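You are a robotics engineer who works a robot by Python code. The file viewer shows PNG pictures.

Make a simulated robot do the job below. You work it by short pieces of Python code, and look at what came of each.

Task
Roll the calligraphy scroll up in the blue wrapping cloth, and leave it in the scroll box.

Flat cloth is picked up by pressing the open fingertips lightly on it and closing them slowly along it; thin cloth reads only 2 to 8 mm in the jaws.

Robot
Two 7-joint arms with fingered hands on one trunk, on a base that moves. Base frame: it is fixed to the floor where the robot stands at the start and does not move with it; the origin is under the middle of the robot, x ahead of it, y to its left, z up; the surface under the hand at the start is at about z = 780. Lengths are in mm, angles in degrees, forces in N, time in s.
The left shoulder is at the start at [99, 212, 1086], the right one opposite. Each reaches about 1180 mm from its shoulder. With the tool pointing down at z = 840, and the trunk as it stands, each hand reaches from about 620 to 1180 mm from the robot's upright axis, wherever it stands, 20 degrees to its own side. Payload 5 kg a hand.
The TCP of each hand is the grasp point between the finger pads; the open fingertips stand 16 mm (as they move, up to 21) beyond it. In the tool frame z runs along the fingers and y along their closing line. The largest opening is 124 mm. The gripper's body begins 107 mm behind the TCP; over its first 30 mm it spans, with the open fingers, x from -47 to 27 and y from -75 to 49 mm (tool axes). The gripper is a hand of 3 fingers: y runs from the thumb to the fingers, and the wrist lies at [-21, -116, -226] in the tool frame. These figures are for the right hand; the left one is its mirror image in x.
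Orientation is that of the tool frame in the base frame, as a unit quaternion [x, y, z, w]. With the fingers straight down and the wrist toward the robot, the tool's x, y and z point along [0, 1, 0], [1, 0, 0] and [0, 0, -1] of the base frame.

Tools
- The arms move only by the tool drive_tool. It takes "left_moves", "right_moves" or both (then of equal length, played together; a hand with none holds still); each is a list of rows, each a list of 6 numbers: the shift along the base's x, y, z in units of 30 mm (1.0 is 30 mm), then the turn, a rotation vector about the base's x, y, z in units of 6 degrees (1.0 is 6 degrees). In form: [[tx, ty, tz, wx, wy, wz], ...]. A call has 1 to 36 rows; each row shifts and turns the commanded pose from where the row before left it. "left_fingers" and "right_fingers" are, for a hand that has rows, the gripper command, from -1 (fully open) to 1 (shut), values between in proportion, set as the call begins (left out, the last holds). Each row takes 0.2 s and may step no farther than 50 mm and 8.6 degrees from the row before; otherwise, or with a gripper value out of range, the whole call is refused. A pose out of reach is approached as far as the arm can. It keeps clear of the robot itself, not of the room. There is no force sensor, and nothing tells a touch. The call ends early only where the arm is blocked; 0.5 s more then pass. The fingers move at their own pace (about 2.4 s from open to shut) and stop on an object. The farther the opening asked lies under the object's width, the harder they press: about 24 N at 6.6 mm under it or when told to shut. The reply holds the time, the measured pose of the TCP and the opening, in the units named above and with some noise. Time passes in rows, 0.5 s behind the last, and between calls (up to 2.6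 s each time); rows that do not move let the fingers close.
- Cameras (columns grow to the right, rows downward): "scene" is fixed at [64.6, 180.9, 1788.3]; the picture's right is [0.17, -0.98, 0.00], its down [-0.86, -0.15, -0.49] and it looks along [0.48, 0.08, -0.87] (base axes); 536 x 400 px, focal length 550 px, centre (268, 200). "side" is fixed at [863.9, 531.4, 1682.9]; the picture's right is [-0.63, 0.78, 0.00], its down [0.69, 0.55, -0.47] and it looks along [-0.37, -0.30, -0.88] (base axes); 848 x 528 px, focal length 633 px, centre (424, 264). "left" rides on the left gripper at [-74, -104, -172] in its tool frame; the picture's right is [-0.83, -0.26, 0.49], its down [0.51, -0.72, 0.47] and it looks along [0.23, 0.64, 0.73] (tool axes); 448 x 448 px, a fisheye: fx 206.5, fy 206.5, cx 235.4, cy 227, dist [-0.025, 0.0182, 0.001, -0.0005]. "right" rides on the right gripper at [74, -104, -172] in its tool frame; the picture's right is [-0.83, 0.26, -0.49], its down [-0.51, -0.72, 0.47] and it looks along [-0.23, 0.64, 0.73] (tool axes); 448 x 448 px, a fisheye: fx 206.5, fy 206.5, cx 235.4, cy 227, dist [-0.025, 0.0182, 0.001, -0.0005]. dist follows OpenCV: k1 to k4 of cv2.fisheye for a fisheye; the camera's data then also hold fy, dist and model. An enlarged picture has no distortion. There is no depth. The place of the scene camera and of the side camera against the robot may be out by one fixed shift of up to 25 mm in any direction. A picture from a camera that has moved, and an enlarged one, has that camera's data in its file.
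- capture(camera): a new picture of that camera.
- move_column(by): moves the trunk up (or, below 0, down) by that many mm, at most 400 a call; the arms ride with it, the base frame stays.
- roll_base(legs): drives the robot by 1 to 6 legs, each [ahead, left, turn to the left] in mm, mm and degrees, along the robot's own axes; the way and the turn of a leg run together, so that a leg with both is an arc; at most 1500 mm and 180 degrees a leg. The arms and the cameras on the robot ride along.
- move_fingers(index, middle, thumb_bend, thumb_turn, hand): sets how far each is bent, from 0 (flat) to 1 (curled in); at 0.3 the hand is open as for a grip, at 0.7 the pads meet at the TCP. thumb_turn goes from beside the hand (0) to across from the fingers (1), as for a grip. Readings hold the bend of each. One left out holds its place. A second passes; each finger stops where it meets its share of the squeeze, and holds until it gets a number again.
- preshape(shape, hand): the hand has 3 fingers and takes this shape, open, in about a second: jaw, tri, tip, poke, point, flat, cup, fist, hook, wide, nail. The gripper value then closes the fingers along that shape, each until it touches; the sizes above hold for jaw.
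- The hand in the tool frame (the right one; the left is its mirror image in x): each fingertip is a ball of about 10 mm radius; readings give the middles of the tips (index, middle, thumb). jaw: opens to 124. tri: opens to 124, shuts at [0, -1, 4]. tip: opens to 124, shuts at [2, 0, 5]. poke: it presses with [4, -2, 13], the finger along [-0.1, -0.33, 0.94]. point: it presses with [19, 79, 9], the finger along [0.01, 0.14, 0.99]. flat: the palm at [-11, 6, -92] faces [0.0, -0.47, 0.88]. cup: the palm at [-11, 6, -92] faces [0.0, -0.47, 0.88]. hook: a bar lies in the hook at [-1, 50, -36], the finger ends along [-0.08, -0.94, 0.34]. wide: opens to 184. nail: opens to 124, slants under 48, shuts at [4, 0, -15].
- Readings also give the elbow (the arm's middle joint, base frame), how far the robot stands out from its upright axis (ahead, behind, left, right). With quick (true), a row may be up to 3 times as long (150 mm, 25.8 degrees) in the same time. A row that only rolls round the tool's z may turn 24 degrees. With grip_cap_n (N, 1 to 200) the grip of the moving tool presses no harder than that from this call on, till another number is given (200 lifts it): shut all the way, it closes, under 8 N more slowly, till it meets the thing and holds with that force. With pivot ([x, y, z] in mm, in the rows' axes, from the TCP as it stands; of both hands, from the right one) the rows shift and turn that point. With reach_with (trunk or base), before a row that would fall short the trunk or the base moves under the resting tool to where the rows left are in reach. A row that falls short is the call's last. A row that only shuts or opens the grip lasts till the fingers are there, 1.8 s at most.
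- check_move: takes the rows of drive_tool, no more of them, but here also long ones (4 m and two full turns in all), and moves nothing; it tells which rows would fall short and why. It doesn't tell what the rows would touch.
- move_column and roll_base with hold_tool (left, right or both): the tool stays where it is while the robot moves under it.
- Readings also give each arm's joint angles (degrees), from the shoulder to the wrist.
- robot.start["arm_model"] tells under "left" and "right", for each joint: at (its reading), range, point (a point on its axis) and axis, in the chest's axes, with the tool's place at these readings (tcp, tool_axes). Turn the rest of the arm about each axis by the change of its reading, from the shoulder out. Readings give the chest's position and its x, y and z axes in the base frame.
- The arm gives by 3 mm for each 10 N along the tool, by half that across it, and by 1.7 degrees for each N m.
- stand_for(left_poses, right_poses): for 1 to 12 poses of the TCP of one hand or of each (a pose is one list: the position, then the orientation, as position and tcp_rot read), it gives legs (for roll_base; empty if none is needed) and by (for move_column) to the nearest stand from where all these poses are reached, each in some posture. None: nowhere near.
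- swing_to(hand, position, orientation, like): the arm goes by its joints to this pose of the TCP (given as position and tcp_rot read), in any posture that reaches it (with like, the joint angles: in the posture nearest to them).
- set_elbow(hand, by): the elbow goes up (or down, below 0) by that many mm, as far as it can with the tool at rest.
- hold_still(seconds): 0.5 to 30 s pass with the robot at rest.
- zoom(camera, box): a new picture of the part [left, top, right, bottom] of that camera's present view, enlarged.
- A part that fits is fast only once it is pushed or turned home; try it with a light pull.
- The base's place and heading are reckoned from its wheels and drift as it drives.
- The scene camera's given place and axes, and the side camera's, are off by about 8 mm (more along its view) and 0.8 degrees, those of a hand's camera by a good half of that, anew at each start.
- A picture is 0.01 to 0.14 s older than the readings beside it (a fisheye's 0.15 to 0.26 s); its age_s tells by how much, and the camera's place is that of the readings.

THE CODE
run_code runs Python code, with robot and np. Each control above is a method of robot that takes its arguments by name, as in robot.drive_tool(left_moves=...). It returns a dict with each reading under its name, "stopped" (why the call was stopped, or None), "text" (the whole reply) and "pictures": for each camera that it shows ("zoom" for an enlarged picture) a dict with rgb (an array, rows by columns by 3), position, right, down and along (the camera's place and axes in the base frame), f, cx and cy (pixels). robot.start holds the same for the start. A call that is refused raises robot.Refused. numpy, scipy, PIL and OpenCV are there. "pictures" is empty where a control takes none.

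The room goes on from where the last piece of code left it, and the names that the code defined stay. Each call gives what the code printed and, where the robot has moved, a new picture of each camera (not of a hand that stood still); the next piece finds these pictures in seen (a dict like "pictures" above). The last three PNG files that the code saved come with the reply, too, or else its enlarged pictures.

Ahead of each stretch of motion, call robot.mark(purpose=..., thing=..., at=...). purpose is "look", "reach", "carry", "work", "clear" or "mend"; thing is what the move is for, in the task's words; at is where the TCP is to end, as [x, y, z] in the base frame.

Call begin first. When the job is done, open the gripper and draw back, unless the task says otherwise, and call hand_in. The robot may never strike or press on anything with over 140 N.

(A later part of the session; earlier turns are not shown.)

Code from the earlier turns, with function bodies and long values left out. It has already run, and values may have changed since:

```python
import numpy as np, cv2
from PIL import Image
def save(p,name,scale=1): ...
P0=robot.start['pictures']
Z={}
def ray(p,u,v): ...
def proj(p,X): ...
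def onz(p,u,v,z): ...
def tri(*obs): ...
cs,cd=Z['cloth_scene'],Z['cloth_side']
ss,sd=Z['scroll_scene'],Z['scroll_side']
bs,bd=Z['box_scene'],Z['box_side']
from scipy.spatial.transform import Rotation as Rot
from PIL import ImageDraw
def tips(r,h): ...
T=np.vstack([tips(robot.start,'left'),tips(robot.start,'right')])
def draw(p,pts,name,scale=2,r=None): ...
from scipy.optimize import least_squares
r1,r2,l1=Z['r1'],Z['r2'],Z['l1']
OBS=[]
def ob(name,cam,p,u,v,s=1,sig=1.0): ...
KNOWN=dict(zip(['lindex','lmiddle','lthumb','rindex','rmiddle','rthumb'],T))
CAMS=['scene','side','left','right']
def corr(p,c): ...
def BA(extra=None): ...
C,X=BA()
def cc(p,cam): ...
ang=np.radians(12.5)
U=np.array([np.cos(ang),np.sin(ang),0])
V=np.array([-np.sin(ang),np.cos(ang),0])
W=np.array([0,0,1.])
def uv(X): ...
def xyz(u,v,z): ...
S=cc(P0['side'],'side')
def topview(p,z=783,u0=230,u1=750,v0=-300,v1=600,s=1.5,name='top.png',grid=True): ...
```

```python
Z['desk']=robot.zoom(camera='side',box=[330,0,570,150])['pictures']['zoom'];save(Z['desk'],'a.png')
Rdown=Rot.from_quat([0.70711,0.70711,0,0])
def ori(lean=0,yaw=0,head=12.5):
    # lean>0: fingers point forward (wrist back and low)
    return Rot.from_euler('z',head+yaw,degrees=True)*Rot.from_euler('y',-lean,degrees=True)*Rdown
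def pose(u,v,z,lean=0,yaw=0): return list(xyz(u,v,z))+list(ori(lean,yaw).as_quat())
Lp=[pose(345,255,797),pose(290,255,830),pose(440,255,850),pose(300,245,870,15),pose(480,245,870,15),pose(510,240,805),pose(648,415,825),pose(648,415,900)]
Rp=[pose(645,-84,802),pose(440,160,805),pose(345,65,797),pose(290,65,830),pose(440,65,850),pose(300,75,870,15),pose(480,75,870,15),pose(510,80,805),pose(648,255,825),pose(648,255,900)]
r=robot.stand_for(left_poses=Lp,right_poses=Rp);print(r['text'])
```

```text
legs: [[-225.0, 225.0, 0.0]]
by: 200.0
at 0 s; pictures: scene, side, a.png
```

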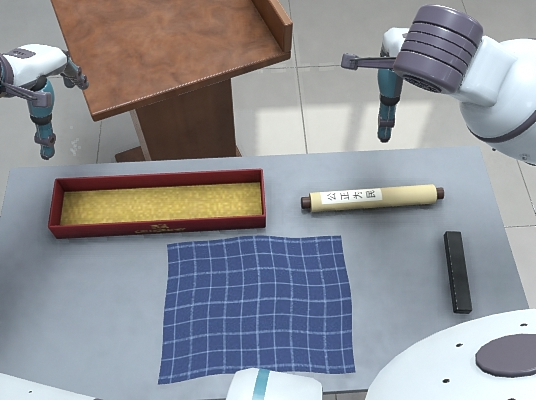

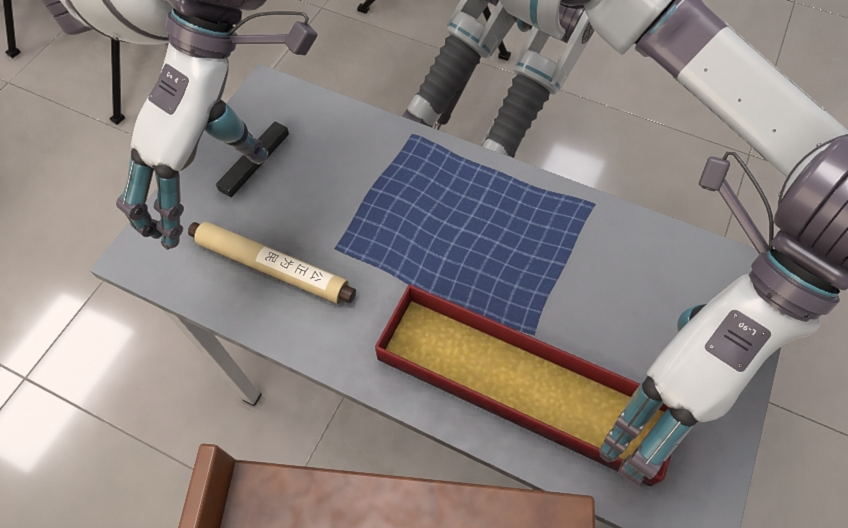

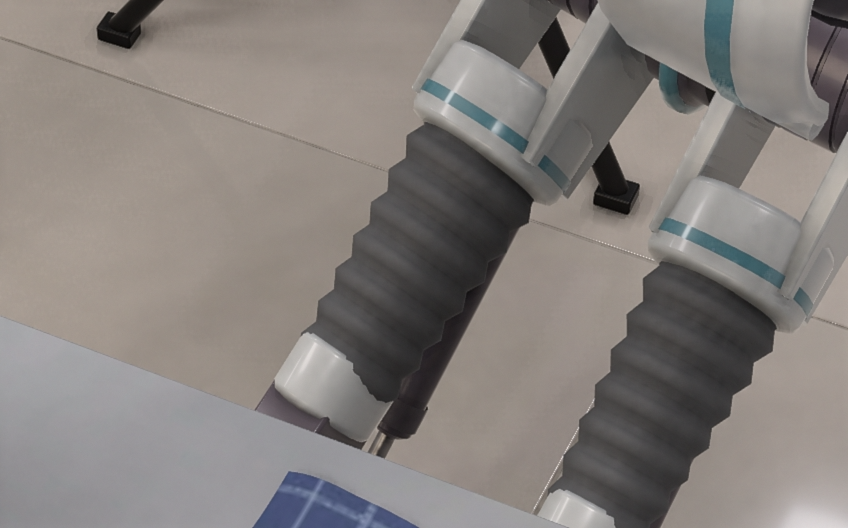

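```python
AM=robot.start['arm_model']
def fk(h,q):
    m=AM[h];R=np.eye(3);t=np.zeros(3);pts=[]
    for i in range(7):
        a=np.array(m['axis'][i]);p=np.array(m['point'][i]);Ri=Rot.from_rotvec(a*np.radians(q[i]-m['at'][i])).as_matrix()
        pts.append(R@p+t)
        t=R@(p-Ri@p)+t;R=R@Ri
    return R@np.array(m['tcp'])+t,R@np.array(m['tool_axes']).T,np.array(pts)
def chest(bx,by,hd,cz=1097.5,cx=83.8,pitch=36.16):
    Rb=Rot.from_euler('z',hd,degrees=True).as_matrix()
    return np.array([bx,by,0])+Rb@[cx,0,cz],Rb@Rot.from_euler('y',pitch,degrees=True).as_matrix()
def ik(h,ch,P,q0,w=0.002):
    c,Rc=ch;p=Rc.T@(np.array(P[:3])-c);Rt=Rc.T@Rot.from_quat(P[3:]).as_matrix()
    rg=np.array(AM[h]['range']);mid=rg.mean(1);half=(rg[:,1]-rg[:,0])/2
    def f(q):
        pp,RR,_=fk(h,q);return np.r_[pp-p,200*Rot.from_matrix(RR@Rt.T).as_rotvec(),((q-mid)/half)**3*2,w*(q-q0)]
    s=least_squares(f,np.clip(q0,rg[:,0]+.1,rg[:,1]-.1),bounds=(rg[:,0],rg[:,1]))
    pts=fk(h,s.x)[2]@Rc.T+c
    return s.x,np.linalg.norm(s.fun[:6]),pts
print(fk('left',AM['left']['at'])[0])
for (bu,bv,cz,pt,cx) in [(-300,200,1097.5,36.16,83.8),(-380,200,1097.5,36.16,83.8),(-300,200,1297,20,60),(-380,200,1297,20,60)]:
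    b=xyz(bu,bv,0);ch=chest(b[0],b[1],12.5,cz,cx,pt);print('stand',bu,bv,cz)
    for h,PP in (('left',Lp),('right',Rp)):
        q=np.array(AM['left']['at'])
        for P in PP:
            q,e,pts=ik(h,ch,P,q);print(h,uv(P[:3]),q.round(),round(e,1),'elbow',uv(pts[3]).round())
```

```text
[434.8 600.  242.3]
stand -300 200 1097.5
left [345. 255. 797.] [117.  43. -89. 130.  44. -88.  87.] 0.0 elbow [ 167.  715. 1027.]
left [290. 255. 830.] [124.  44. -93. 138.  49. -91.  94.] 0.0 elbow [ 168.  719. 1070.]
left [440. 255. 850.] [121.  41. -85. 117.  51. -84.  77.] 0.0 elbow [ 185.  696. 1054.]
left [300. 245. 870.] [125.  42. -94. 143.  35. -97.  98.] 0.0 elbow [ 178.  706. 1075.]
left [480. 245. 870.] [115.  40. -81. 119.  33. -84.  78.] 0.0 elbow [ 185.  689. 1017.]
left [510. 240. 805.] [115.  36. -83. 105.  47. -80.  71.] 0.0 elbow [ 203.  661. 1012.]
left [648. 415. 825.] [111.  40. -70.  84.  52. -70.  43.] 0.0 elbow [177. 694. 993.]
left [648. 415. 900.] [117.  40. -70.  84.  57. -74.  42.] 0.0 elbow [ 184.  695. 1035.]
right [645. -84. 802.] [105.  44. -64.  83.  53. -68.  37.] 0.0 elbow [ 147. -322.  971.]
right [440. 160. 805.] [117.  39. -86. 116.  46. -83.  79.] 0.0 elbow [ 190. -284. 1024.]
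right [345.  65. 797.] [112.  54. -83. 133.  44. -84.  79.] 0.0 elbow [  99. -380. 1014.]
right [290.  65. 830.] [117.  57. -85. 141.  48. -88.  84.] 0.0 elbow [  90. -391. 1043.]
right [440.  65. 850.] [117.  50. -80. 119.  52. -82.  70.] 0.0 elbow [ 133. -354. 1039.]
right [300.  75. 870.] [120.  55. -87. 144.  36. -91.  88.] 12.5 elbow [ 102. -383. 1053.]
right [480.  75. 870.] [111.  49. -75. 121.  34. -80.  72.] 0.0 elbow [ 132. -348. 1002.]
right [510.  80. 805.] [112.  44. -79. 108.  48. -78.  65.] 0.0 elbow [ 161. -317. 1003.]
right [648. 255. 825.] [116.  17. -79.  75.  47. -76.  59.] 0.0 elbow [ 263. -116. 1013.]
right [648. 255. 900.] [122.  17. -79.  75.  53. -79.  58.] 0.0 elbow [ 268. -116. 1062.]
stand -380 200 1097.5
left [345. 255. 797.] [115.  41. -85. 119.  45. -84.  79.] 0.0 elbow [  97.  699. 1013.]
left [290. 255. 830.] [121.  43. -88. 127.  49. -87.  85.] 0.0 elbow [  93.  712. 1053.]
left [440. 255. 850.] [119.  37. -82. 105.  51. -81.  69.] 0.0 elbow [ 122.  669. 1040.]
left [300. 245. 870.] [120.  42. -87. 133.  33. -91.  88.] 0.0 elbow [  95.  708. 1045.]
left [480. 245. 870.] [112.  36. -76. 107.  32. -79.  70.] 0.0 elbow [120. 662. 997.]
left [510. 240. 805.] [114.  30. -79.  92.  47. -76.  62.] 0.0 elbow [141. 624. 999.]
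left [648. 415. 825.] [111.  31. -65.  65.  52. -68.  33.] 0.0 elbow [137. 628. 989.]
left [648. 415. 900.] [117.  31. -66.  65.  55. -72.  32.] 0.0 elbow [ 144.  628. 1030.]
right [645. -84. 802.] [107.  34. -60.  64.  52. -66.  26.] 0.0 elbow [ 116. -254.  967.]
right [440. 160. 805.] [115.  35. -82. 104.  47. -80.  70.] 0.0 elbow [ 125. -257. 1010.]
right [345.  65. 797.] [111.  50. -81. 121.  46. -80.  72.] 0.0 elbow [  43. -358. 1006.]
right [290.  65. 830.] [116.  53. -83. 129.  49. -84.  76.] 0.0 elbow [  30. -375. 1034.]
right [440.  65. 850.] [116.  45. -78. 107.  52. -79.  62.] 0.0 elbow [  80. -323. 1029.]
right [300.  75. 870.] [113.  54. -80. 136.  33. -86.  80.] 0.0 elbow [  26. -375. 1020.]
right [480.  75. 870.] [109.  44. -72. 109.  34. -75.  64.] 0.0 elbow [  77. -317.  987.]
right [510.  80. 805.] [111.  38. -76.  94.  48. -74.  57.] 0.0 elbow [ 108. -278.  992.]
right [648. 255. 825.] [116.   9. -74.  55.  47. -70.  48.] 0.0 elbow [ 193.  -49. 1014.]
right [648. 255. 900.] [122.   9. -74.  55.  51. -73.  46.] 0.0 elbow [ 197.  -49. 1057.]
stand -300 200 1297
left [345. 255. 797.] [ 67.  40. -76. 117.  19. -81.  75.] 0.0 elbow [  71.  690. 1031.]
left [290. 255. 830.] [ 73.  43. -83. 126.  21. -86.  83.] 0.0 elbow [  83.  710. 1069.]
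left [440. 255. 850.] [ 81.  37. -80. 108.  30. -76.  73.] 0.0 elbow [ 132.  675. 1100.]
left [300. 245. 870.] [ 26.  17. -33. 131. -14. -84.  36.] 0.0 elbow [-145.  530.  831.]
left [480. 245. 870.] [ 62.  32. -59. 108.   7. -76.  62.] 0.0 elbow [ 76. 636. 988.]
left [510. 240. 805.] [ 76.  30. -74.  93.  28. -71.  65.] 0.0 elbow [ 140.  623. 1056.]
left [648. 415. 825.] [ 78.  33. -64.  71.  40. -58.  39.] 0.0 elbow [ 142.  645. 1081.]
left [648. 415. 900.] [ 85.  36. -67.  76.  45. -62.  41.] 0.0 elbow [ 153.  665. 1128.]
right [645. -84. 802.] [ 72.  35. -55.  69.  40. -56.  30.] 0.0 elbow [ 115. -261. 1057.]
right [440. 160. 805.] [ 74.  34. -77. 104.  25. -75.  71.] 0.0 elbow [ 119. -254. 1054.]
right [345.  65. 797.] [ 64.  49. -72. 119.  21. -75.  71.] 0.0 elbow [  25. -348. 1053.]
right [290.  65. 830.] [ 66.  52. -75. 129.  21. -80.  76.] 0.0 elbow [  16. -370. 1077.]
right [440.  65. 850.] [ 77.  45. -75. 110.  32. -72.  67.] 0.0 elbow [  85. -329. 1101.]
right [300.  75. 870.] [ 26.  31. -31. 134.  -4. -81.  43.] 0.0 elbow [-147. -240.  875.]
right [480.  75. 870.] [ 61.  40. -57. 111.  11. -71.  61.] 0.0 elbow [  44. -298. 1011.]
right [510.  80. 805.] [ 73.  38. -70.  96.  30. -68.  60.] 0.0 elbow [ 106. -276. 1059.]
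right [648. 255. 825.] [ 85.  11. -75.  61.  33. -63.  56.] 0.0 elbow [ 213.  -70. 1094.]
right [648. 255. 900.] [ 91.  13. -77.  66.  39. -67.  57.] 0.0 elbow [ 228.  -88. 1141.]
stand -380 200 1297
left [345. 255. 797.] [ 70.  36. -74. 106.  23. -76.  70.] 0.0 elbow [  18.  666. 1038.]
left [290. 255. 830.] [ 76.  40. -81. 116.  25. -80.  78.] 0.0 elbow [  25.  693. 1078.]
left [440. 255. 850.] [ 82.  33. -77.  95.  33. -72.  66.] 0.0 elbow [  73.  641. 1097.]
left [300. 245. 870.] [ 42.  25. -43. 122.  -4. -83.  49.] 0.0 elbow [-114.  596.  889.]
left [480. 245. 870.] [ 69.  29. -62.  96.  11. -69.  61.] 0.0 elbow [  38.  613. 1017.]
left [510. 240. 805.] [ 78.  24. -71.  79.  30. -66.  57.] 0.0 elbow [  86.  578. 1061.]
left [648. 415. 825.] [ 83.  22. -61.  49.  44. -52.  27.] 0.0 elbow [ 111.  565. 1099.]
left [648. 415. 900.] [ 87.  26. -63.  55.  47. -58.  29.] 0.0 elbow [ 116.  589. 1134.]
right [645. -84. 802.] [ 80.  24. -53.  46.  44. -50.  18.] 0.0 elbow [  96. -181. 1081.]
right [440. 160. 805.] [ 76.  30. -74.  92.  28. -70.  64.] 0.0 elbow [  63. -218. 1056.]
right [345.  65. 797.] [ 68.  44. -71. 108.  26. -71.  66.] 0.0 elbow [ -19. -322. 1056.]
right [290.  65. 830.] [ 71.  49. -75. 118.  26. -75.  72.] 0.0 elbow [ -30. -349. 1083.]
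right [440.  65. 850.] [ 79.  40. -73.  97.  35. -68.  60.] 0.0 elbow [  37. -293. 1098.]
right [300.  75. 870.] [ 55.  46. -58. 124.   6. -77.  67.] 0.0 elbow [ -82. -332. 1008.]
right [480.  75. 870.] [ 67.  36. -59.  98.  15. -65.  59.] 0.0 elbow [   8. -270. 1030.]
right [510.  80. 805.] [ 76.  31. -68.  81.  33. -63.  52.] 0.0 elbow [  59. -230. 1061.]
right [648. 255. 825.] [ 89.  -0. -74.  34.  41. -52.  43.] 0.0 elbow [ 150.   25. 1131.]
right [648. 255. 900.] [ 93.   3. -75.  42.  43. -59.  45.] 0.0 elbow [ 161.   -6. 1162.]
at 0 s; pictures: none, as the robot has not moved
```

```python
b=xyz(-350,210,0);th=np.radians(12.4)
M=np.array([[np.sin(th)/th,-(1-np.cos(th))/th],[(1-np.cos(th))/th,np.sin(th)/th]])
al=np.linalg.solve(M,b[:2]-[-0.8,1.1]);print(b,al)
robot.mark(purpose='reach',thing='calligraphy scroll',at=[648,58,802])
r=robot.roll_base(legs=[[float(al[0]),float(al[1]),12.4]],hold_tool='right');print(r['text'])
```

```text
[-387.2  129.3    0. ] [-371.   169.5]
clock: 8.9
left_position: [49.0, 839.4, 1036.2]
left_tcp_rot: [0.626, 0.78, 0.0, 0.0]
left_grip_width: 123.6
left_shape: jaw
left_bend: [0.3, 0.3, 0.3, 0.97]
left_fingertips: [[-8.8, 70.4, 4.2], [16.0, 71.6, 5.2], [-0.3, -72.1, 2.4]]
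left_joint angles: [38.9, 73.0, 36.2, 112.1, 77.3, -95.9, 11.6]
left_elbow: [-401.0, 818.4, 968.9]
right_position: [689.3, 81.6, 1051.9]
right_tcp_rot: [0.706, 0.709, 0.001, -0.002]
right_grip_width: 123.8
right_shape: jaw
right_bend: [0.3, 0.3, 0.3, 0.97]
right_fingertips: [[9.4, 70.6, 4.4], [-16.7, 72.4, 5.3], [0.8, -72.4, 2.4]]
right_joint angles: [125.3, 27.1, -57.6, 55.3, 49.3, -84.4, 31.9]
right_elbow: [226.5, -148.0, 1098.3]
trunk travel left (down, up): [-276.0, 288.0]
robot x, y, heading: [-388.6, 130.7, 12.4]
stands out: [1133.0, 297.0, 754.0, 496.0]
chest position: [-305.9, 146.9, 1099.6]
chest axes: [[0.789, 0.1738, -0.5893], [-0.2148, 0.9767, 0.0005], [0.5756, 0.1262, 0.8079]]
at 9 s; pictures: scene, left, side
```

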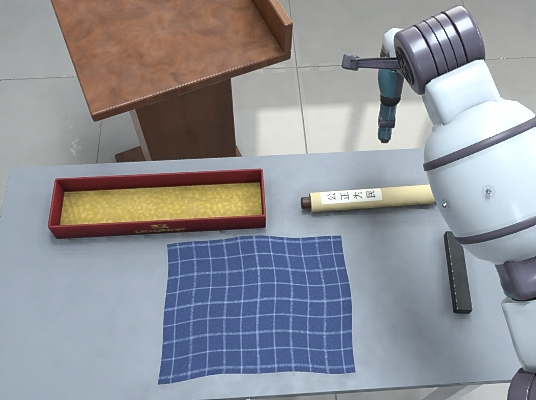

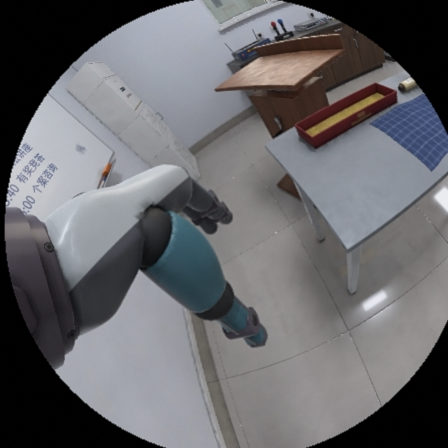

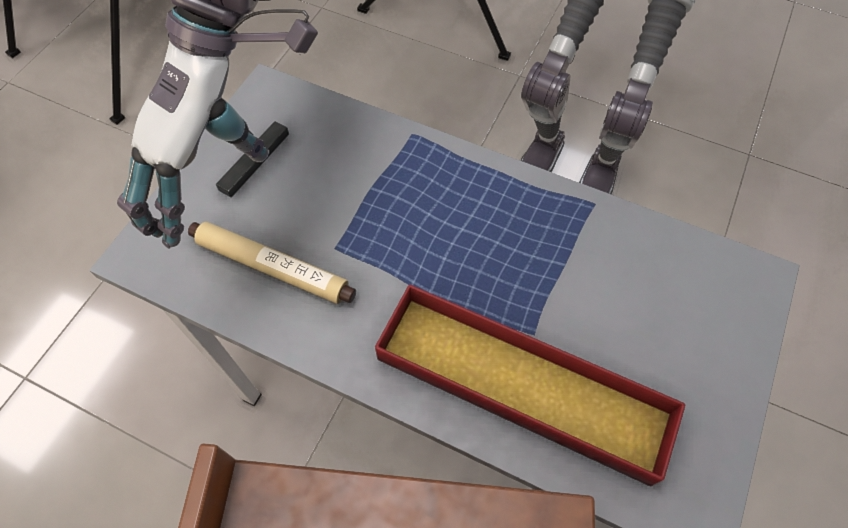

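```python
last=r
Z['r2b']=robot.zoom(camera='right',box=[100,280,260,440])['pictures']['zoom']
Z['t3b']=robot.zoom(camera='side',box=[90,130,300,260])['pictures']['zoom']
Z['t1b']=robot.zoom(camera='scene',box=[330,60,450,160])['pictures']['zoom']
T2=np.vstack([tips(r,'left'),tips(r,'right')])
draw(cc(Z['r2b'],'right'),[X[k] for k in X],'a.png',2)
draw(cc(Z['t3b'],'side'),T2,'b.png',1.5,10);draw(cc(Z['t1b'],'scene'),T2,'c.png',1.5,10)
print(Z['r2b']['position'],Z['r2b']['cx'],Z['r2b']['cy'],Z['r2b']['f'])
```

```text
[ 583.9  155.9 1224.7] 410.1 37.5 191.3
at 9 s; pictures: a.png, b.png, c.png
```

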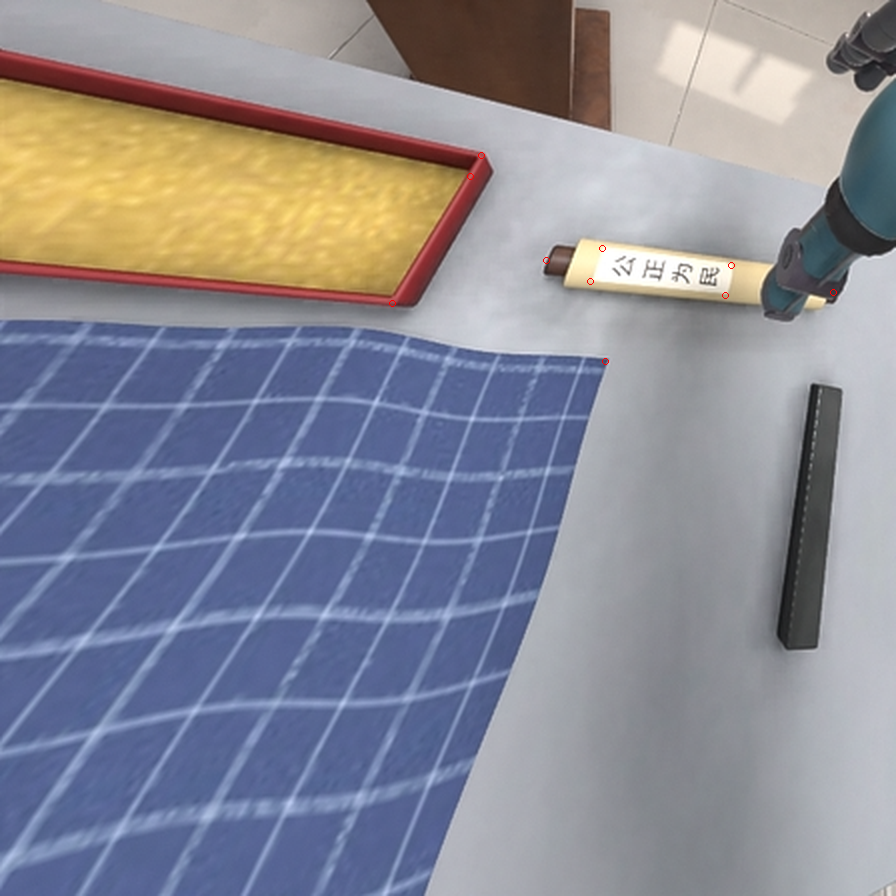

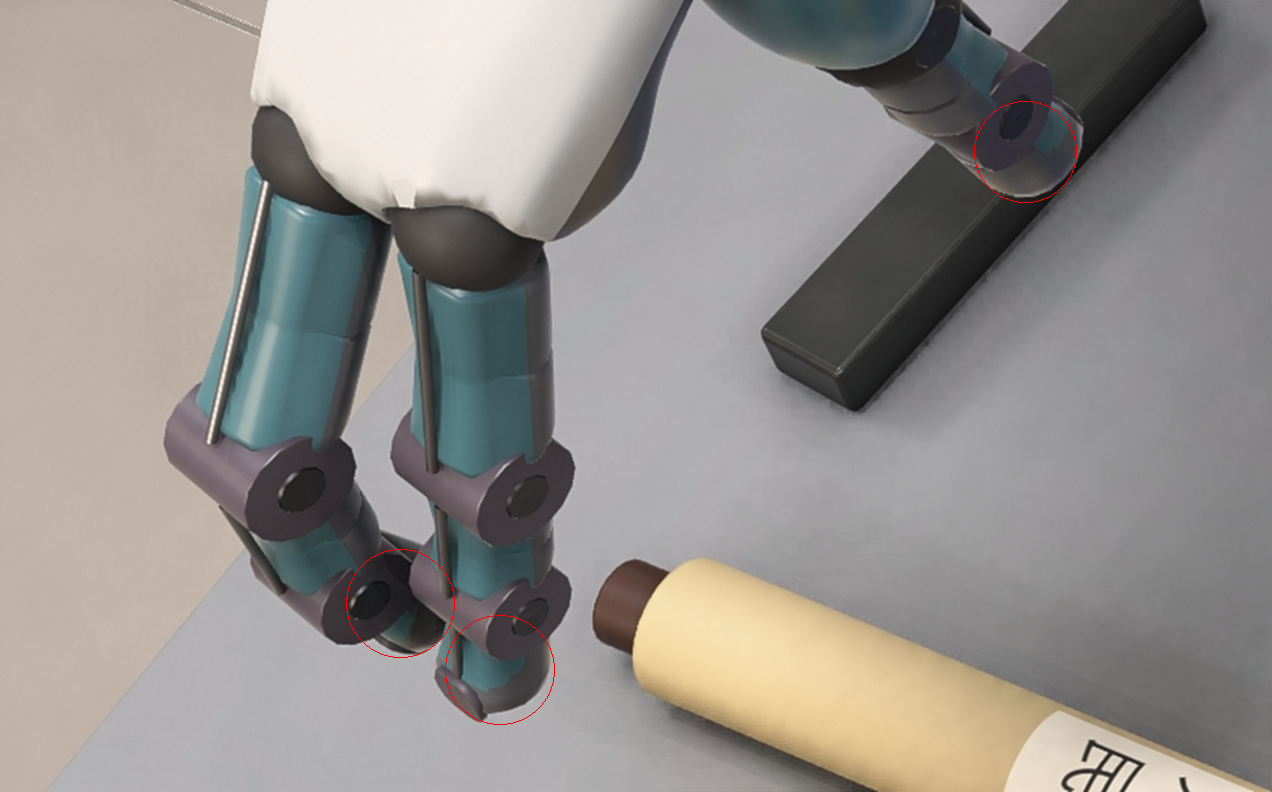

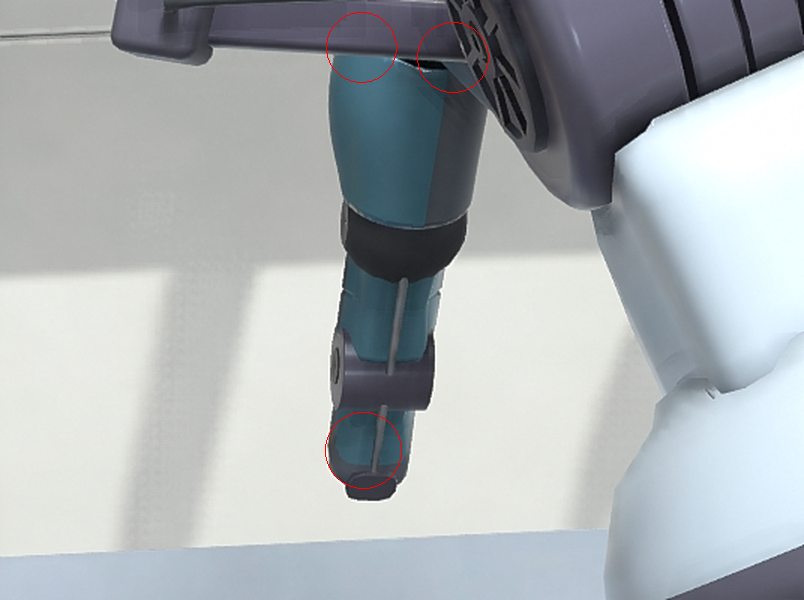

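```python
def fitcyl(obs,x0,fixz=None):
    # axis: u=a+b*(v-v0), z=const
    def f(x):
        a,bb,z,R=x;p0=xyz(a,x0[4],z);d=V+bb*U;d=d/np.linalg.norm(d);out=[]
        for p,u,v in obs:
            o,dd=ray(p,u,v);n=np.cross(d,dd);n/=np.linalg.norm(n);out.append(abs((o-p0)@n)-R)
        if fixz: out.append((z-fixz)*3)
        return out
    s=least_squares(f,x0[:4]);return s.x,s.fun
a_,b_=cc(ss,'scene'),cc(sd,'side')
ob_=[(a_,130/2,354/2),(a_,900/2,302/2),(a_,140/2,476/2),(a_,905/2,422/2),(b_,205/1.5,141/1.5),(b_,1090/1.5,508/1.5),(b_,150/1.5,284/1.5),(b_,1025/1.5,658/1.5)]
x,res=fitcyl(ob_,[645,0,800,19,-84]);print(x,np.degrees(x[1]),res)
for p,u,v in [(a_,124/2,415/2),(a_,917/2,362/2),(b_,165/1.5,208/1.5),(b_,1068/1.5,585/1.5)]: print(uv(onz(p,u,v,x[2])))
from scipy.interpolate import CubicSpline, PchipInterpolator
def cur(h,r=None):
    r=r or last; return np.array(r[h+'_position'],float),Rot.from_quat(r[h+'_tcp_rot'])
CMD={h:cur(h) for h in('left','right')}
def path(h,way,n,ease=True):
    """way: list of (xyz, Rot) through which the hand flows; n rows"""
    p0,R0=CMD[h];ps=[p0]+[np.array(w[0],float) for w in way];rv=[np.zeros(3)]+[(w[1]*R0.inv()).as_rotvec() for w in way]
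    d=np.r_[0,np.cumsum([max(np.linalg.norm(ps[i+1]-ps[i]),np.degrees(np.linalg.norm(rv[i+1]-rv[i]))*5,1e-3) for i in range(len(way))])]
    f=PchipInterpolator(d/d[-1],np.hstack([ps,rv]))
    t=np.arange(1,n+1)/n
    if ease: t=0.45*t+0.55*(3*t**2-2*t**3)
    Y=f(t);return [(y[:3],Rot.from_rotvec(y[3:])*R0) for y in Y]
def rows(h,poses):
    p,R=CMD[h];out=[]
    for q,S_ in poses:
        out.append([float(a) for a in np.r_[(q-p)/30,np.degrees((S_*R.inv()).as_rotvec())/6]]);p,R=q,S_
    return out
def show(r):
    print('t',r['clock'],'stopped',r['stopped'])
    for h in('left','right'):
        p,R=cur(h,r);e=(R*ori().inv()).as_rotvec(degrees=True)
        print(h,'uvz',uv(p),'cmd',uv(CMD[h][0]),'rot',np.array([e@U,e@V,e[2]]),'w',r[h+'_grip_width'],'bend',r[h+'_bend'],'q',r[h+'_joint angles'])
def go(left=None,right=None,lf=None,rf=None,check=False,**kw):
    global last
    a={}
    if left is not None: a['left_moves']=rows('left',left)
    if right is not None: a['right_moves']=rows('right',right)
    if check:
        for k in a: A=np.array(a[k]);print(k,'max step',np.linalg.norm(A[:,:3],axis=1).max()*30,np.linalg.norm(A[:,3:],axis=1).max()*6)
        print(robot.check_move(**a)['text']);return
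    if lf is not None: a['left_fingers']=lf
    if rf is not None: a['right_fingers']=rf
    last=robot.drive_tool(**a,**kw)
    if left is not None: CMD['left']=left[-1]
    if right is not None: CMD['right']=right[-1]
    show(last);return last
def gcmd(w): return 1-2*w/124.
Rs=ori(0,2)
pr=path('right',[(xyz(645,-84,880),Rs)],8)
pl=path('left',[(xyz(250,560,980),ori())],8)
go(pl,pr,check=True)
```

```text
[645.2  -0.  800.9  19.1] -1.7709826765555412 [ 0.2  0.   0.2 -0.  -0.2  0.  -0.3  0.1]
[641.5  43.3 800.9]
[ 648.8 -210.6  800.9]
[ 649.2 -209.2  800.9]
[640.8  42.1 800.9]
left_moves max step 40.247492676286434 0.00022737511168109085
right_moves max step 28.055360748665148 2.241946698297337
every row is in reach
left fingertips at the last pose, as now bent (base frame): [[194.0, 608.0, 977.0], [188.0, 632.0, 976.0], [52.0, 586.0, 979.0]]
right fingertips at the last pose, as now bent (base frame): [[714.0, 86.0, 877.0], [721.0, 62.0, 876.0], [578.0, 41.0, 879.0]]
at 9 s; pictures: scene, side
```

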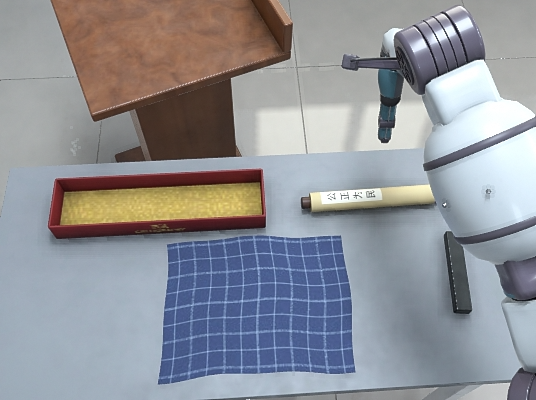

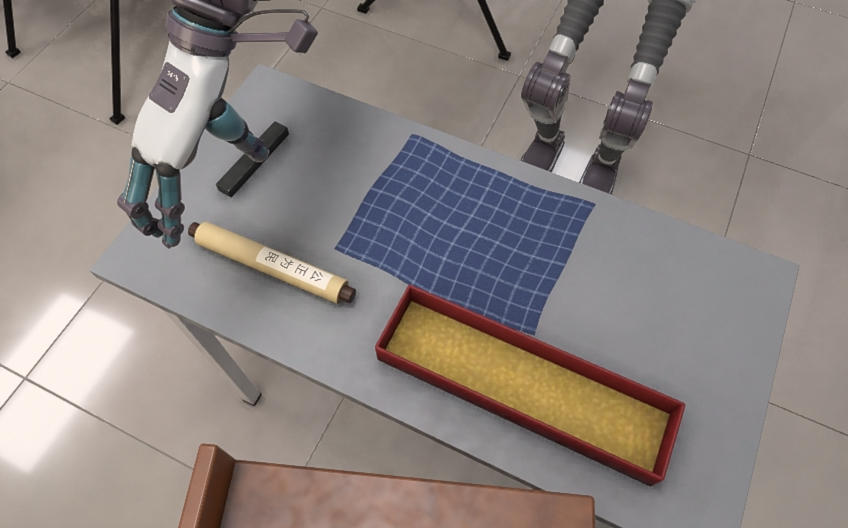

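```python
Rs=ori(0,1.8)
pr=path('right',[(xyz(645,-84,862),Rs)],11)
pl=path('left',[(xyz(335,440,915),ori())],11)
robot.mark(purpose='reach',thing='calligraphy scroll',at=[float(a) for a in xyz(645,-84,807)])
r=go(pl,pr,lf=gcmd(44),rf=gcmd(70))
print(r['left_fingertips'],r['right_fingertips'])
```

```text
t 12.3 stopped None
left uvz [334.9 441.2 915. ] cmd [335. 440. 915.] rot [0. 0. 0.] w 43.8 bend [0.55, 0.56, 0.55, 1.0] q [-0.7, 130.1, 33.0, 127.3, 68.6, -48.9, 80.1]
right uvz [645.4 -82.7 861.6] cmd [645. -84. 862.] rot [-0.2  0.   1.9] w 71.3 bend [0.47, 0.47, 0.47, 1.0] q [107.7, 37.6, -56.2, 71.7, 52.9, -72.0, 25.0]
[[-8.0, 31.6, 4.3], [15.1, 31.5, 5.3], [-0.1, -32.6, 3.3]] [[8.0, 45.2, 4.7], [-14.4, 45.5, 4.8], [-0.4, -46.2, 4.1]]
at 12 s; pictures: scene, right, left, side
```

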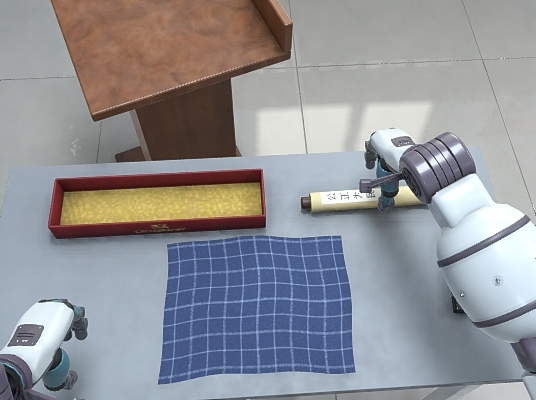

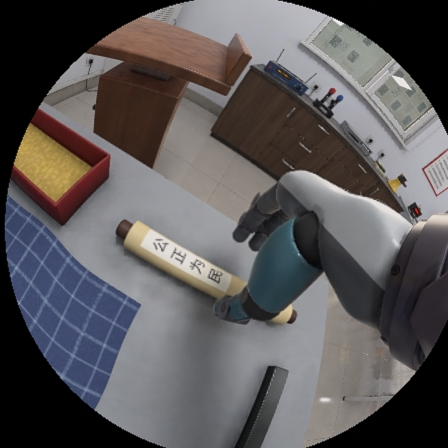

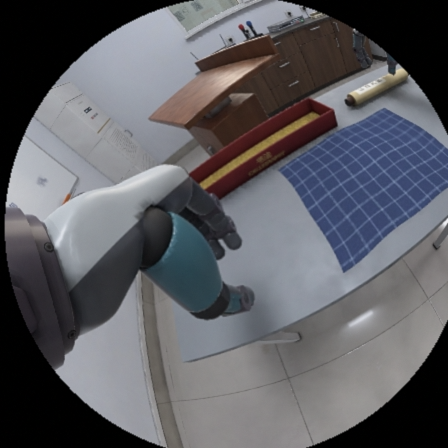

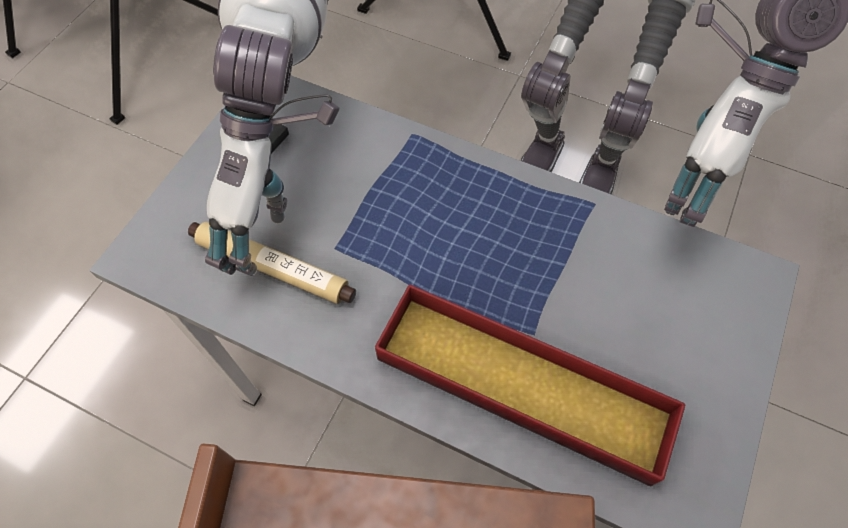

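```python
print(last['left_elbow'],last['right_elbow'])
Z['r3']=robot.zoom(camera='right',box=[100,200,260,360])['pictures']['zoom']
Z['l3']=robot.zoom(camera='left',box=[265,150,395,280])['pictures']['zoom']
draw(cc(Z['r3'],'right'),[X[k] for k in X],'a.png',2)
draw(cc(Z['l3'],'left'),[X[k] for k in X],'b.png',2)
Z['rf3']=seen['right'];Z['lf3']=seen['left']
```

```text
[-198.8, 751.4, 1326.4] [187.1, -232.3, 980.2]
at 12 s; pictures: a.png, b.png
```

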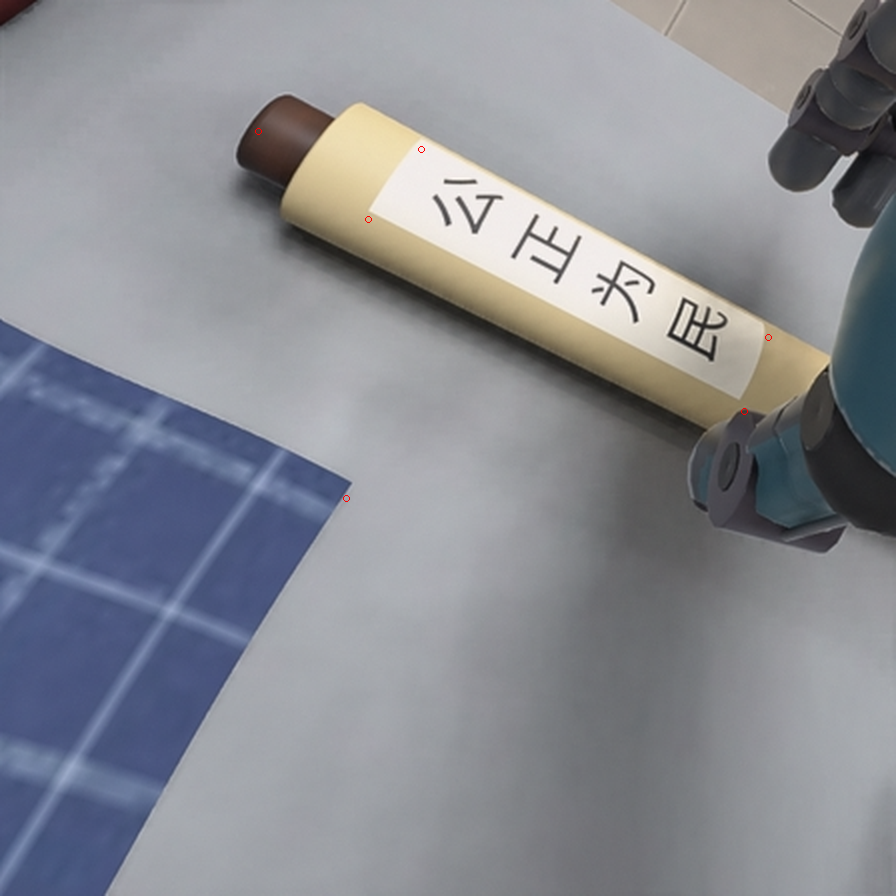

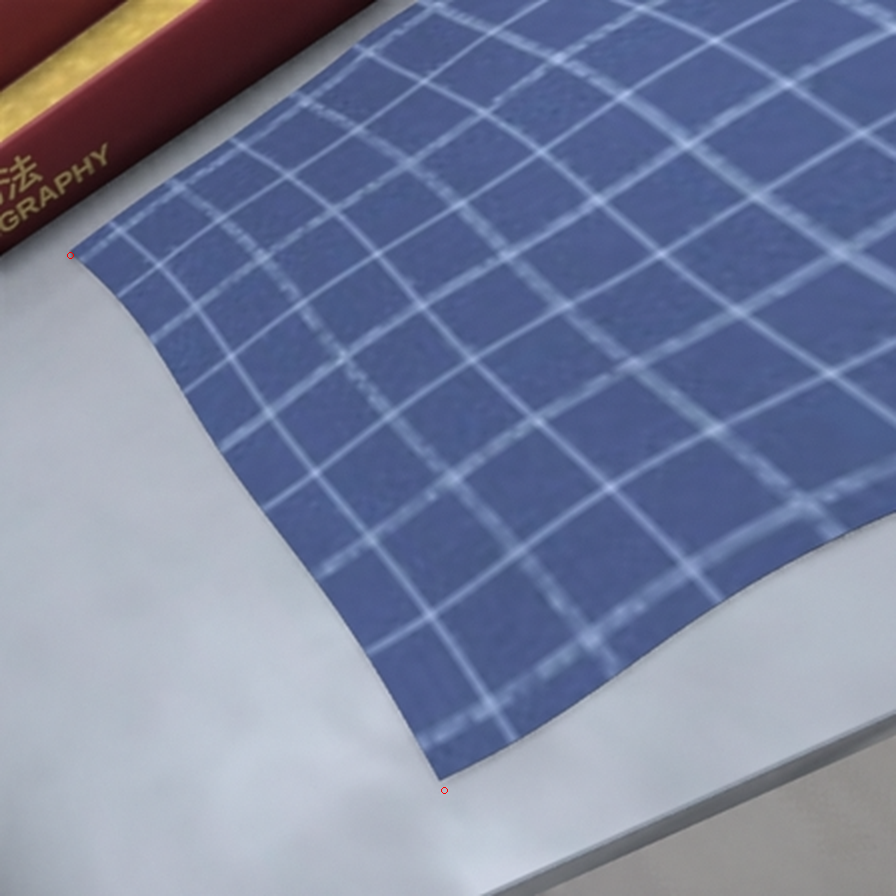

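```python
N0=len(OBS)
r3,l3,r2b=Z['r3'],Z['l3'],Z['r2b']
ob('cFR','right',r3,351.5,483,2,1.5);ob('labNL','right',r3,369,210,2,1.5);ob('labNR','right',r3,741,399,2,1.5)
ob('cFL','left',l3,71.5,256,2,1.5);ob('cNL','left',l3,441,780,2,1.5)
ob('cFR','right',r2b,606.5,359,2);ob('labNL','right',r2b,594,280,2);ob('labNR','right',r2b,728,293,2)
B0=np.array([-388.6,130.7,0])
def drift(p,d):
    R=Rot.from_euler('z',d[2],degrees=True).as_matrix();q=dict(p)
    q['position']=R@(p['position']-B0)+B0+[d[0],d[1],0]
    for k in('right','down','along'):q[k]=R@p[k]
    return q
def w2r(Xw,d):
    R=Rot.from_euler('z',d[2],degrees=True).as_matrix();return R.T@(np.array(Xw)-B0-[d[0],d[1],0])+B0
ob('rthumb2','scene',Z['t1b'],370,453,1.5,5)
ob('rthumb2','side',Z['t3b'],1029,145,1.5,6);ob('rindex2','side',Z['t3b'],496,659,1.5,6);ob('rmiddle2','side',Z['t3b'],411,602,1.5,6)
KNOWN2={'rindex2':T2[3],'rmiddle2':T2[4],'rthumb2':T2[5]}
def BA2():
    names=sorted({o[4] for o in OBS}-set(KNOWN)-set(KNOWN2))
    def res(x):
        Cc={c:x[6*i:6*i+6] for i,c in enumerate(CAMS)}; sh=x[24:27];d=x[27:30]
        Xx=dict(zip(names,x[30:].reshape(-1,3)));Xx.update(KNOWN)
        Rd=Rot.from_euler('z',d[2],degrees=True).as_matrix()
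        for k,v in KNOWN2.items(): Xx[k]=Rd@(v-B0)+B0+[d[0],d[1],0]
        r=[]
        for i,(cam,p,u,v,n,s) in enumerate(OBS):
            q=corr(p,Cc[cam])
            if i>=N0 and cam in('left','right'): q=drift(q,d)
            r+=list((proj(q,Xx[n])-[u,v])/s)
        for c in CAMS:
            if c in('scene','side'):
                B=np.array([P0[c]['right'],P0[c]['down'],P0[c]['along']])
                r+=list((Cc[c][:3]-B@sh)/[6,6,9])+list(Cc[c][3:]/0.55)
            else: r+=list(Cc[c][:3]/[2.5,2.5,4])+list(Cc[c][3:]/0.3)
        r+=list(sh/12)+list(d/[5,5,0.4])
        for g in(('cFR','cNR','cNL','cFL'),('bFR','bNR','bNL','bFL')):
            zs=[Xx[n][2] for n in g]; r+=list((zs-np.mean(zs))/0.5)
        return np.array(r)
    s=least_squares(res,np.r_[np.concatenate([C[c] for c in CAMS]),np.zeros(6),np.ravel([X[n] for n in names])],loss='soft_l1',f_scale=1.5)
    x=s.x;Cc={c:x[6*i:6*i+6] for i,c in enumerate(CAMS)}
    sd_=np.sqrt(np.diag(np.linalg.inv(s.jac.T@s.jac)))[30:].reshape(-1,3)
    Xx=dict(zip(names,x[30:].reshape(-1,3)));d=x[27:30]
    print('cost',s.cost,'shift',x[24:27],'drift',np.round(d,2).tolist());[print(c,np.round(Cc[c],2).tolist()) for c in Cc]
    for n,e in zip(names,sd_): print(n,uv(w2r(Xx[n],d)),e)
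    for i,o in enumerate(OBS):
        if np.abs(s.fun[2*i:2*i+2]).max()>1.5: print('res',i,o[0],o[4],s.fun[2*i:2*i+2])
    return Cc,Xx,d
C,X,D=BA2()
def cc(p,cam):
    q=corr(p,C[cam])
    if cam in('scene','side'):
        R=Rot.from_euler('z',D[2],degrees=True).as_matrix();q['position']=w2r(q['position'],D)
        for k in('right','down','along'):q[k]=R.T@q[k]
    return q
a_,b_=cc(ss,'scene'),cc(sd,'side');c_=cc(r3,'right')
ob_=[(a_,130/2,354/2),(a_,900/2,302/2),(a_,140/2,476/2),(a_,905/2,422/2),(b_,205/1.5,141/1.5),(b_,1090/1.5,508/1.5),(b_,150/1.5,284/1.5),(b_,1025/1.5,658/1.5),(c_,370/2,106/2),(c_,825/2,352/2),(c_,290/2,224/2),(c_,700/2,428/2)]
x,res=fitcyl(ob_,[645,0,800,19,-84]);print(x,np.degrees(x[1]),res)
for p,u,v in [(a_,124/2,415/2),(a_,917/2,362/2),(b_,165/1.5,208/1.5),(b_,1068/1.5,585/1.5)]: print(uv(onz(p,u,v,x[2])))
```

```text
cost 22.817184055513938 shift [  5.2  -0.6 -26.5] drift [-1.93, 0.09, -0.05]
scene [1.66, 6.83, 38.67, 0.4, 0.57, 0.21]
side [-2.76, 14.29, 25.83, 0.22, 0.28, -0.04]
left [-0.71, 0.27, -0.16, 0.1, -0.29, 0.21]
right [0.61, 0.43, -7.57, 0.09, -0.12, 0.29]
bFL [703.3 541.2 831. ] [2.  2.  2.3]
bFR [707.8 135.3 831. ] [1.4 1.3 2.3]
bNL [597.6 540.4 831. ] [2.2 2.5 2.4]
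bNR [602.1 133.4 831. ] [1.4 1.4 2.3]
cFL [573.4 325.6 784.6] [1.5 1.3 2.3]
cFR [576.6 -12.6 784.7] [1.3 1.2 2.3]
cNL [312.7 330.9 784.7] [1.7 1.6 2.3]
cNR [315.8  -6.9 784.7] [1.7 1.6 2.3]
fFR [696.2 142.1 799.6] [1.5 1.4 2.8]
knobL [642.6  60.5 803.3] [1.5 1.5 3.1]
knobR [ 652.8 -225.5  800.5] [1.7 2.4 3.3]
labFL [656.8  22.4 814.1] [1.3 1.6 3.5]
labFR [660.3 -96.9 813.5] [1.4 2.3 4. ]
labNL [630.9  21.8 815. ] [1.1 1.  1.9]
labNR [634.7 -96.6 815.5] [1.2 1.3 2. ]
res 28 right bNR [-2.4 -0.5]
res 38 scene fFR [-1.8 -0.1]
res 40 left fFR [ 3.6 -0.4]
res 41 right fFR [0.8 1.7]
[647.2  -0.  801.6  19.2] -1.8450064702454534 [ 0.4  0.1 -0.2 -0.3 -0.4 -0.1 -0.4  0.  -0.1  0.   0.3  0.6]
[643.7  44.2 801.6]
[ 651.1 -209.2  801.6]
[ 651.4 -207.7  801.6]
[642.7  42.9 801.6]
at 12 s; pictures: none, as the robot has not moved
```

```python
Rs=ori(0,1.85)
robot.mark(purpose='reach',thing='calligraphy scroll',at=[float(a) for a in xyz(647,-81.5,805)])
pr=path('right',[(xyz(647,-81.5,805),Rs)],5)
r=go(None,pr)
r=go(None,[pr[-1]],rf=-0+gcmd(0),grip_cap_n=18)
print(r['right_fingertips'])
```

```text
t 14.4 stopped None
left uvz [334.9 441.2 915. ] cmd [335. 440. 915.] rot [0. 0. 0.] w 43.8 bend [0.55, 0.56, 0.55, 1.0] q [-0.7, 130.1, 33.0, 127.3, 68.6, -48.9, 80.1]
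right uvz [647.6 -78.4 805.2] cmd [647.  -81.5 805. ] rot [-0.2  0.   1.9] w 71.3 bend [0.47, 0.47, 0.47, 1.0] q [104.4, 37.3, -57.6, 70.9, 51.4, -67.7, 26.0]
t 16.3 stopped None
left uvz [335.  441.1 914.9] cmd [335. 440. 915.] rot [0. 0. 0.] w 43.8 bend [0.55, 0.56, 0.55, 1.0] q [-0.7, 130.1, 33.0, 127.3, 68.6, -48.9, 80.1]
right uvz [647.7 -78.7 805.2] cmd [647.  -81.5 805. ] rot [-0.2  0.   1.9] w 33.7 bend [0.61, 0.61, 0.57, 1.0] q [104.4, 37.3, -57.6, 70.9, 51.4, -67.7, 26.0]
[[8.3, 22.8, 4.6], [-14.7, 24.0, 4.8], [0.1, -29.9, 3.4]]
at 16 s; pictures: scene, right, side
```

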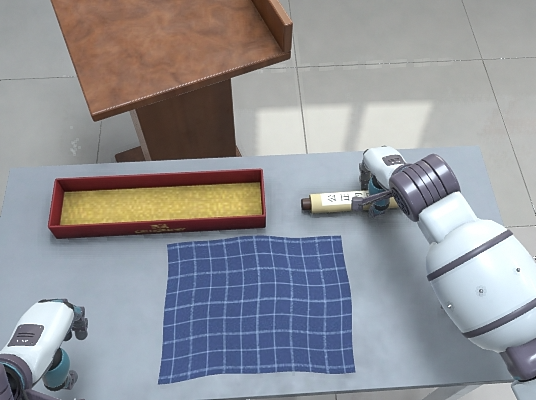

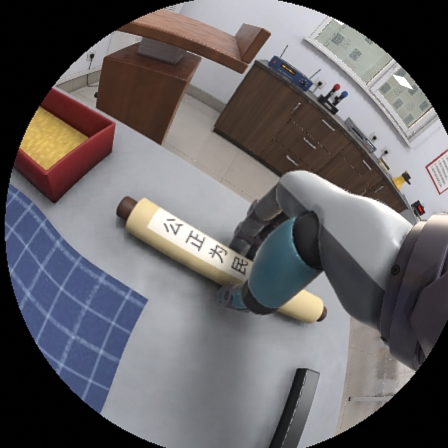

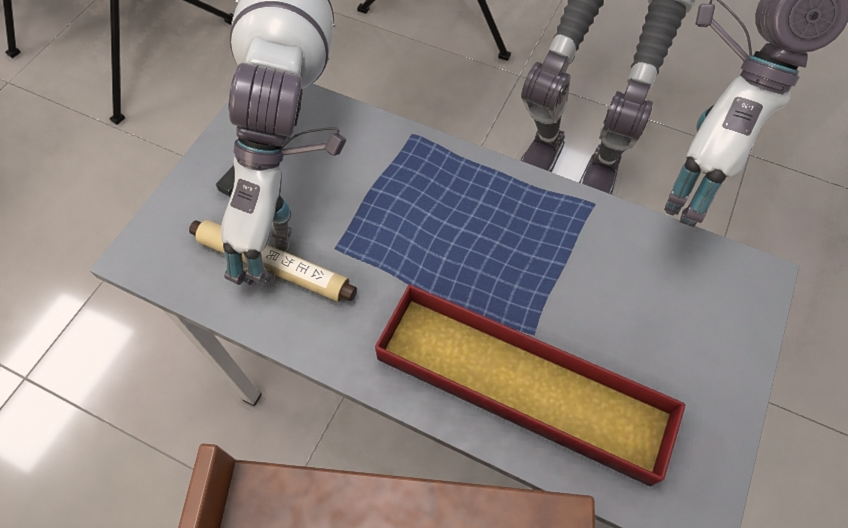

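```python
Z['s4']=robot.zoom(camera='side',box=[175,200,375,324])['pictures']['zoom']
Z['r4']=robot.zoom(camera='right',box=[105,155,335,385])['pictures']['zoom']
save(Z['s4'],'a.png',1.5);save(Z['r4'],'b.png',2)
```

```text
at 16 s; pictures: a.png, b.png
```

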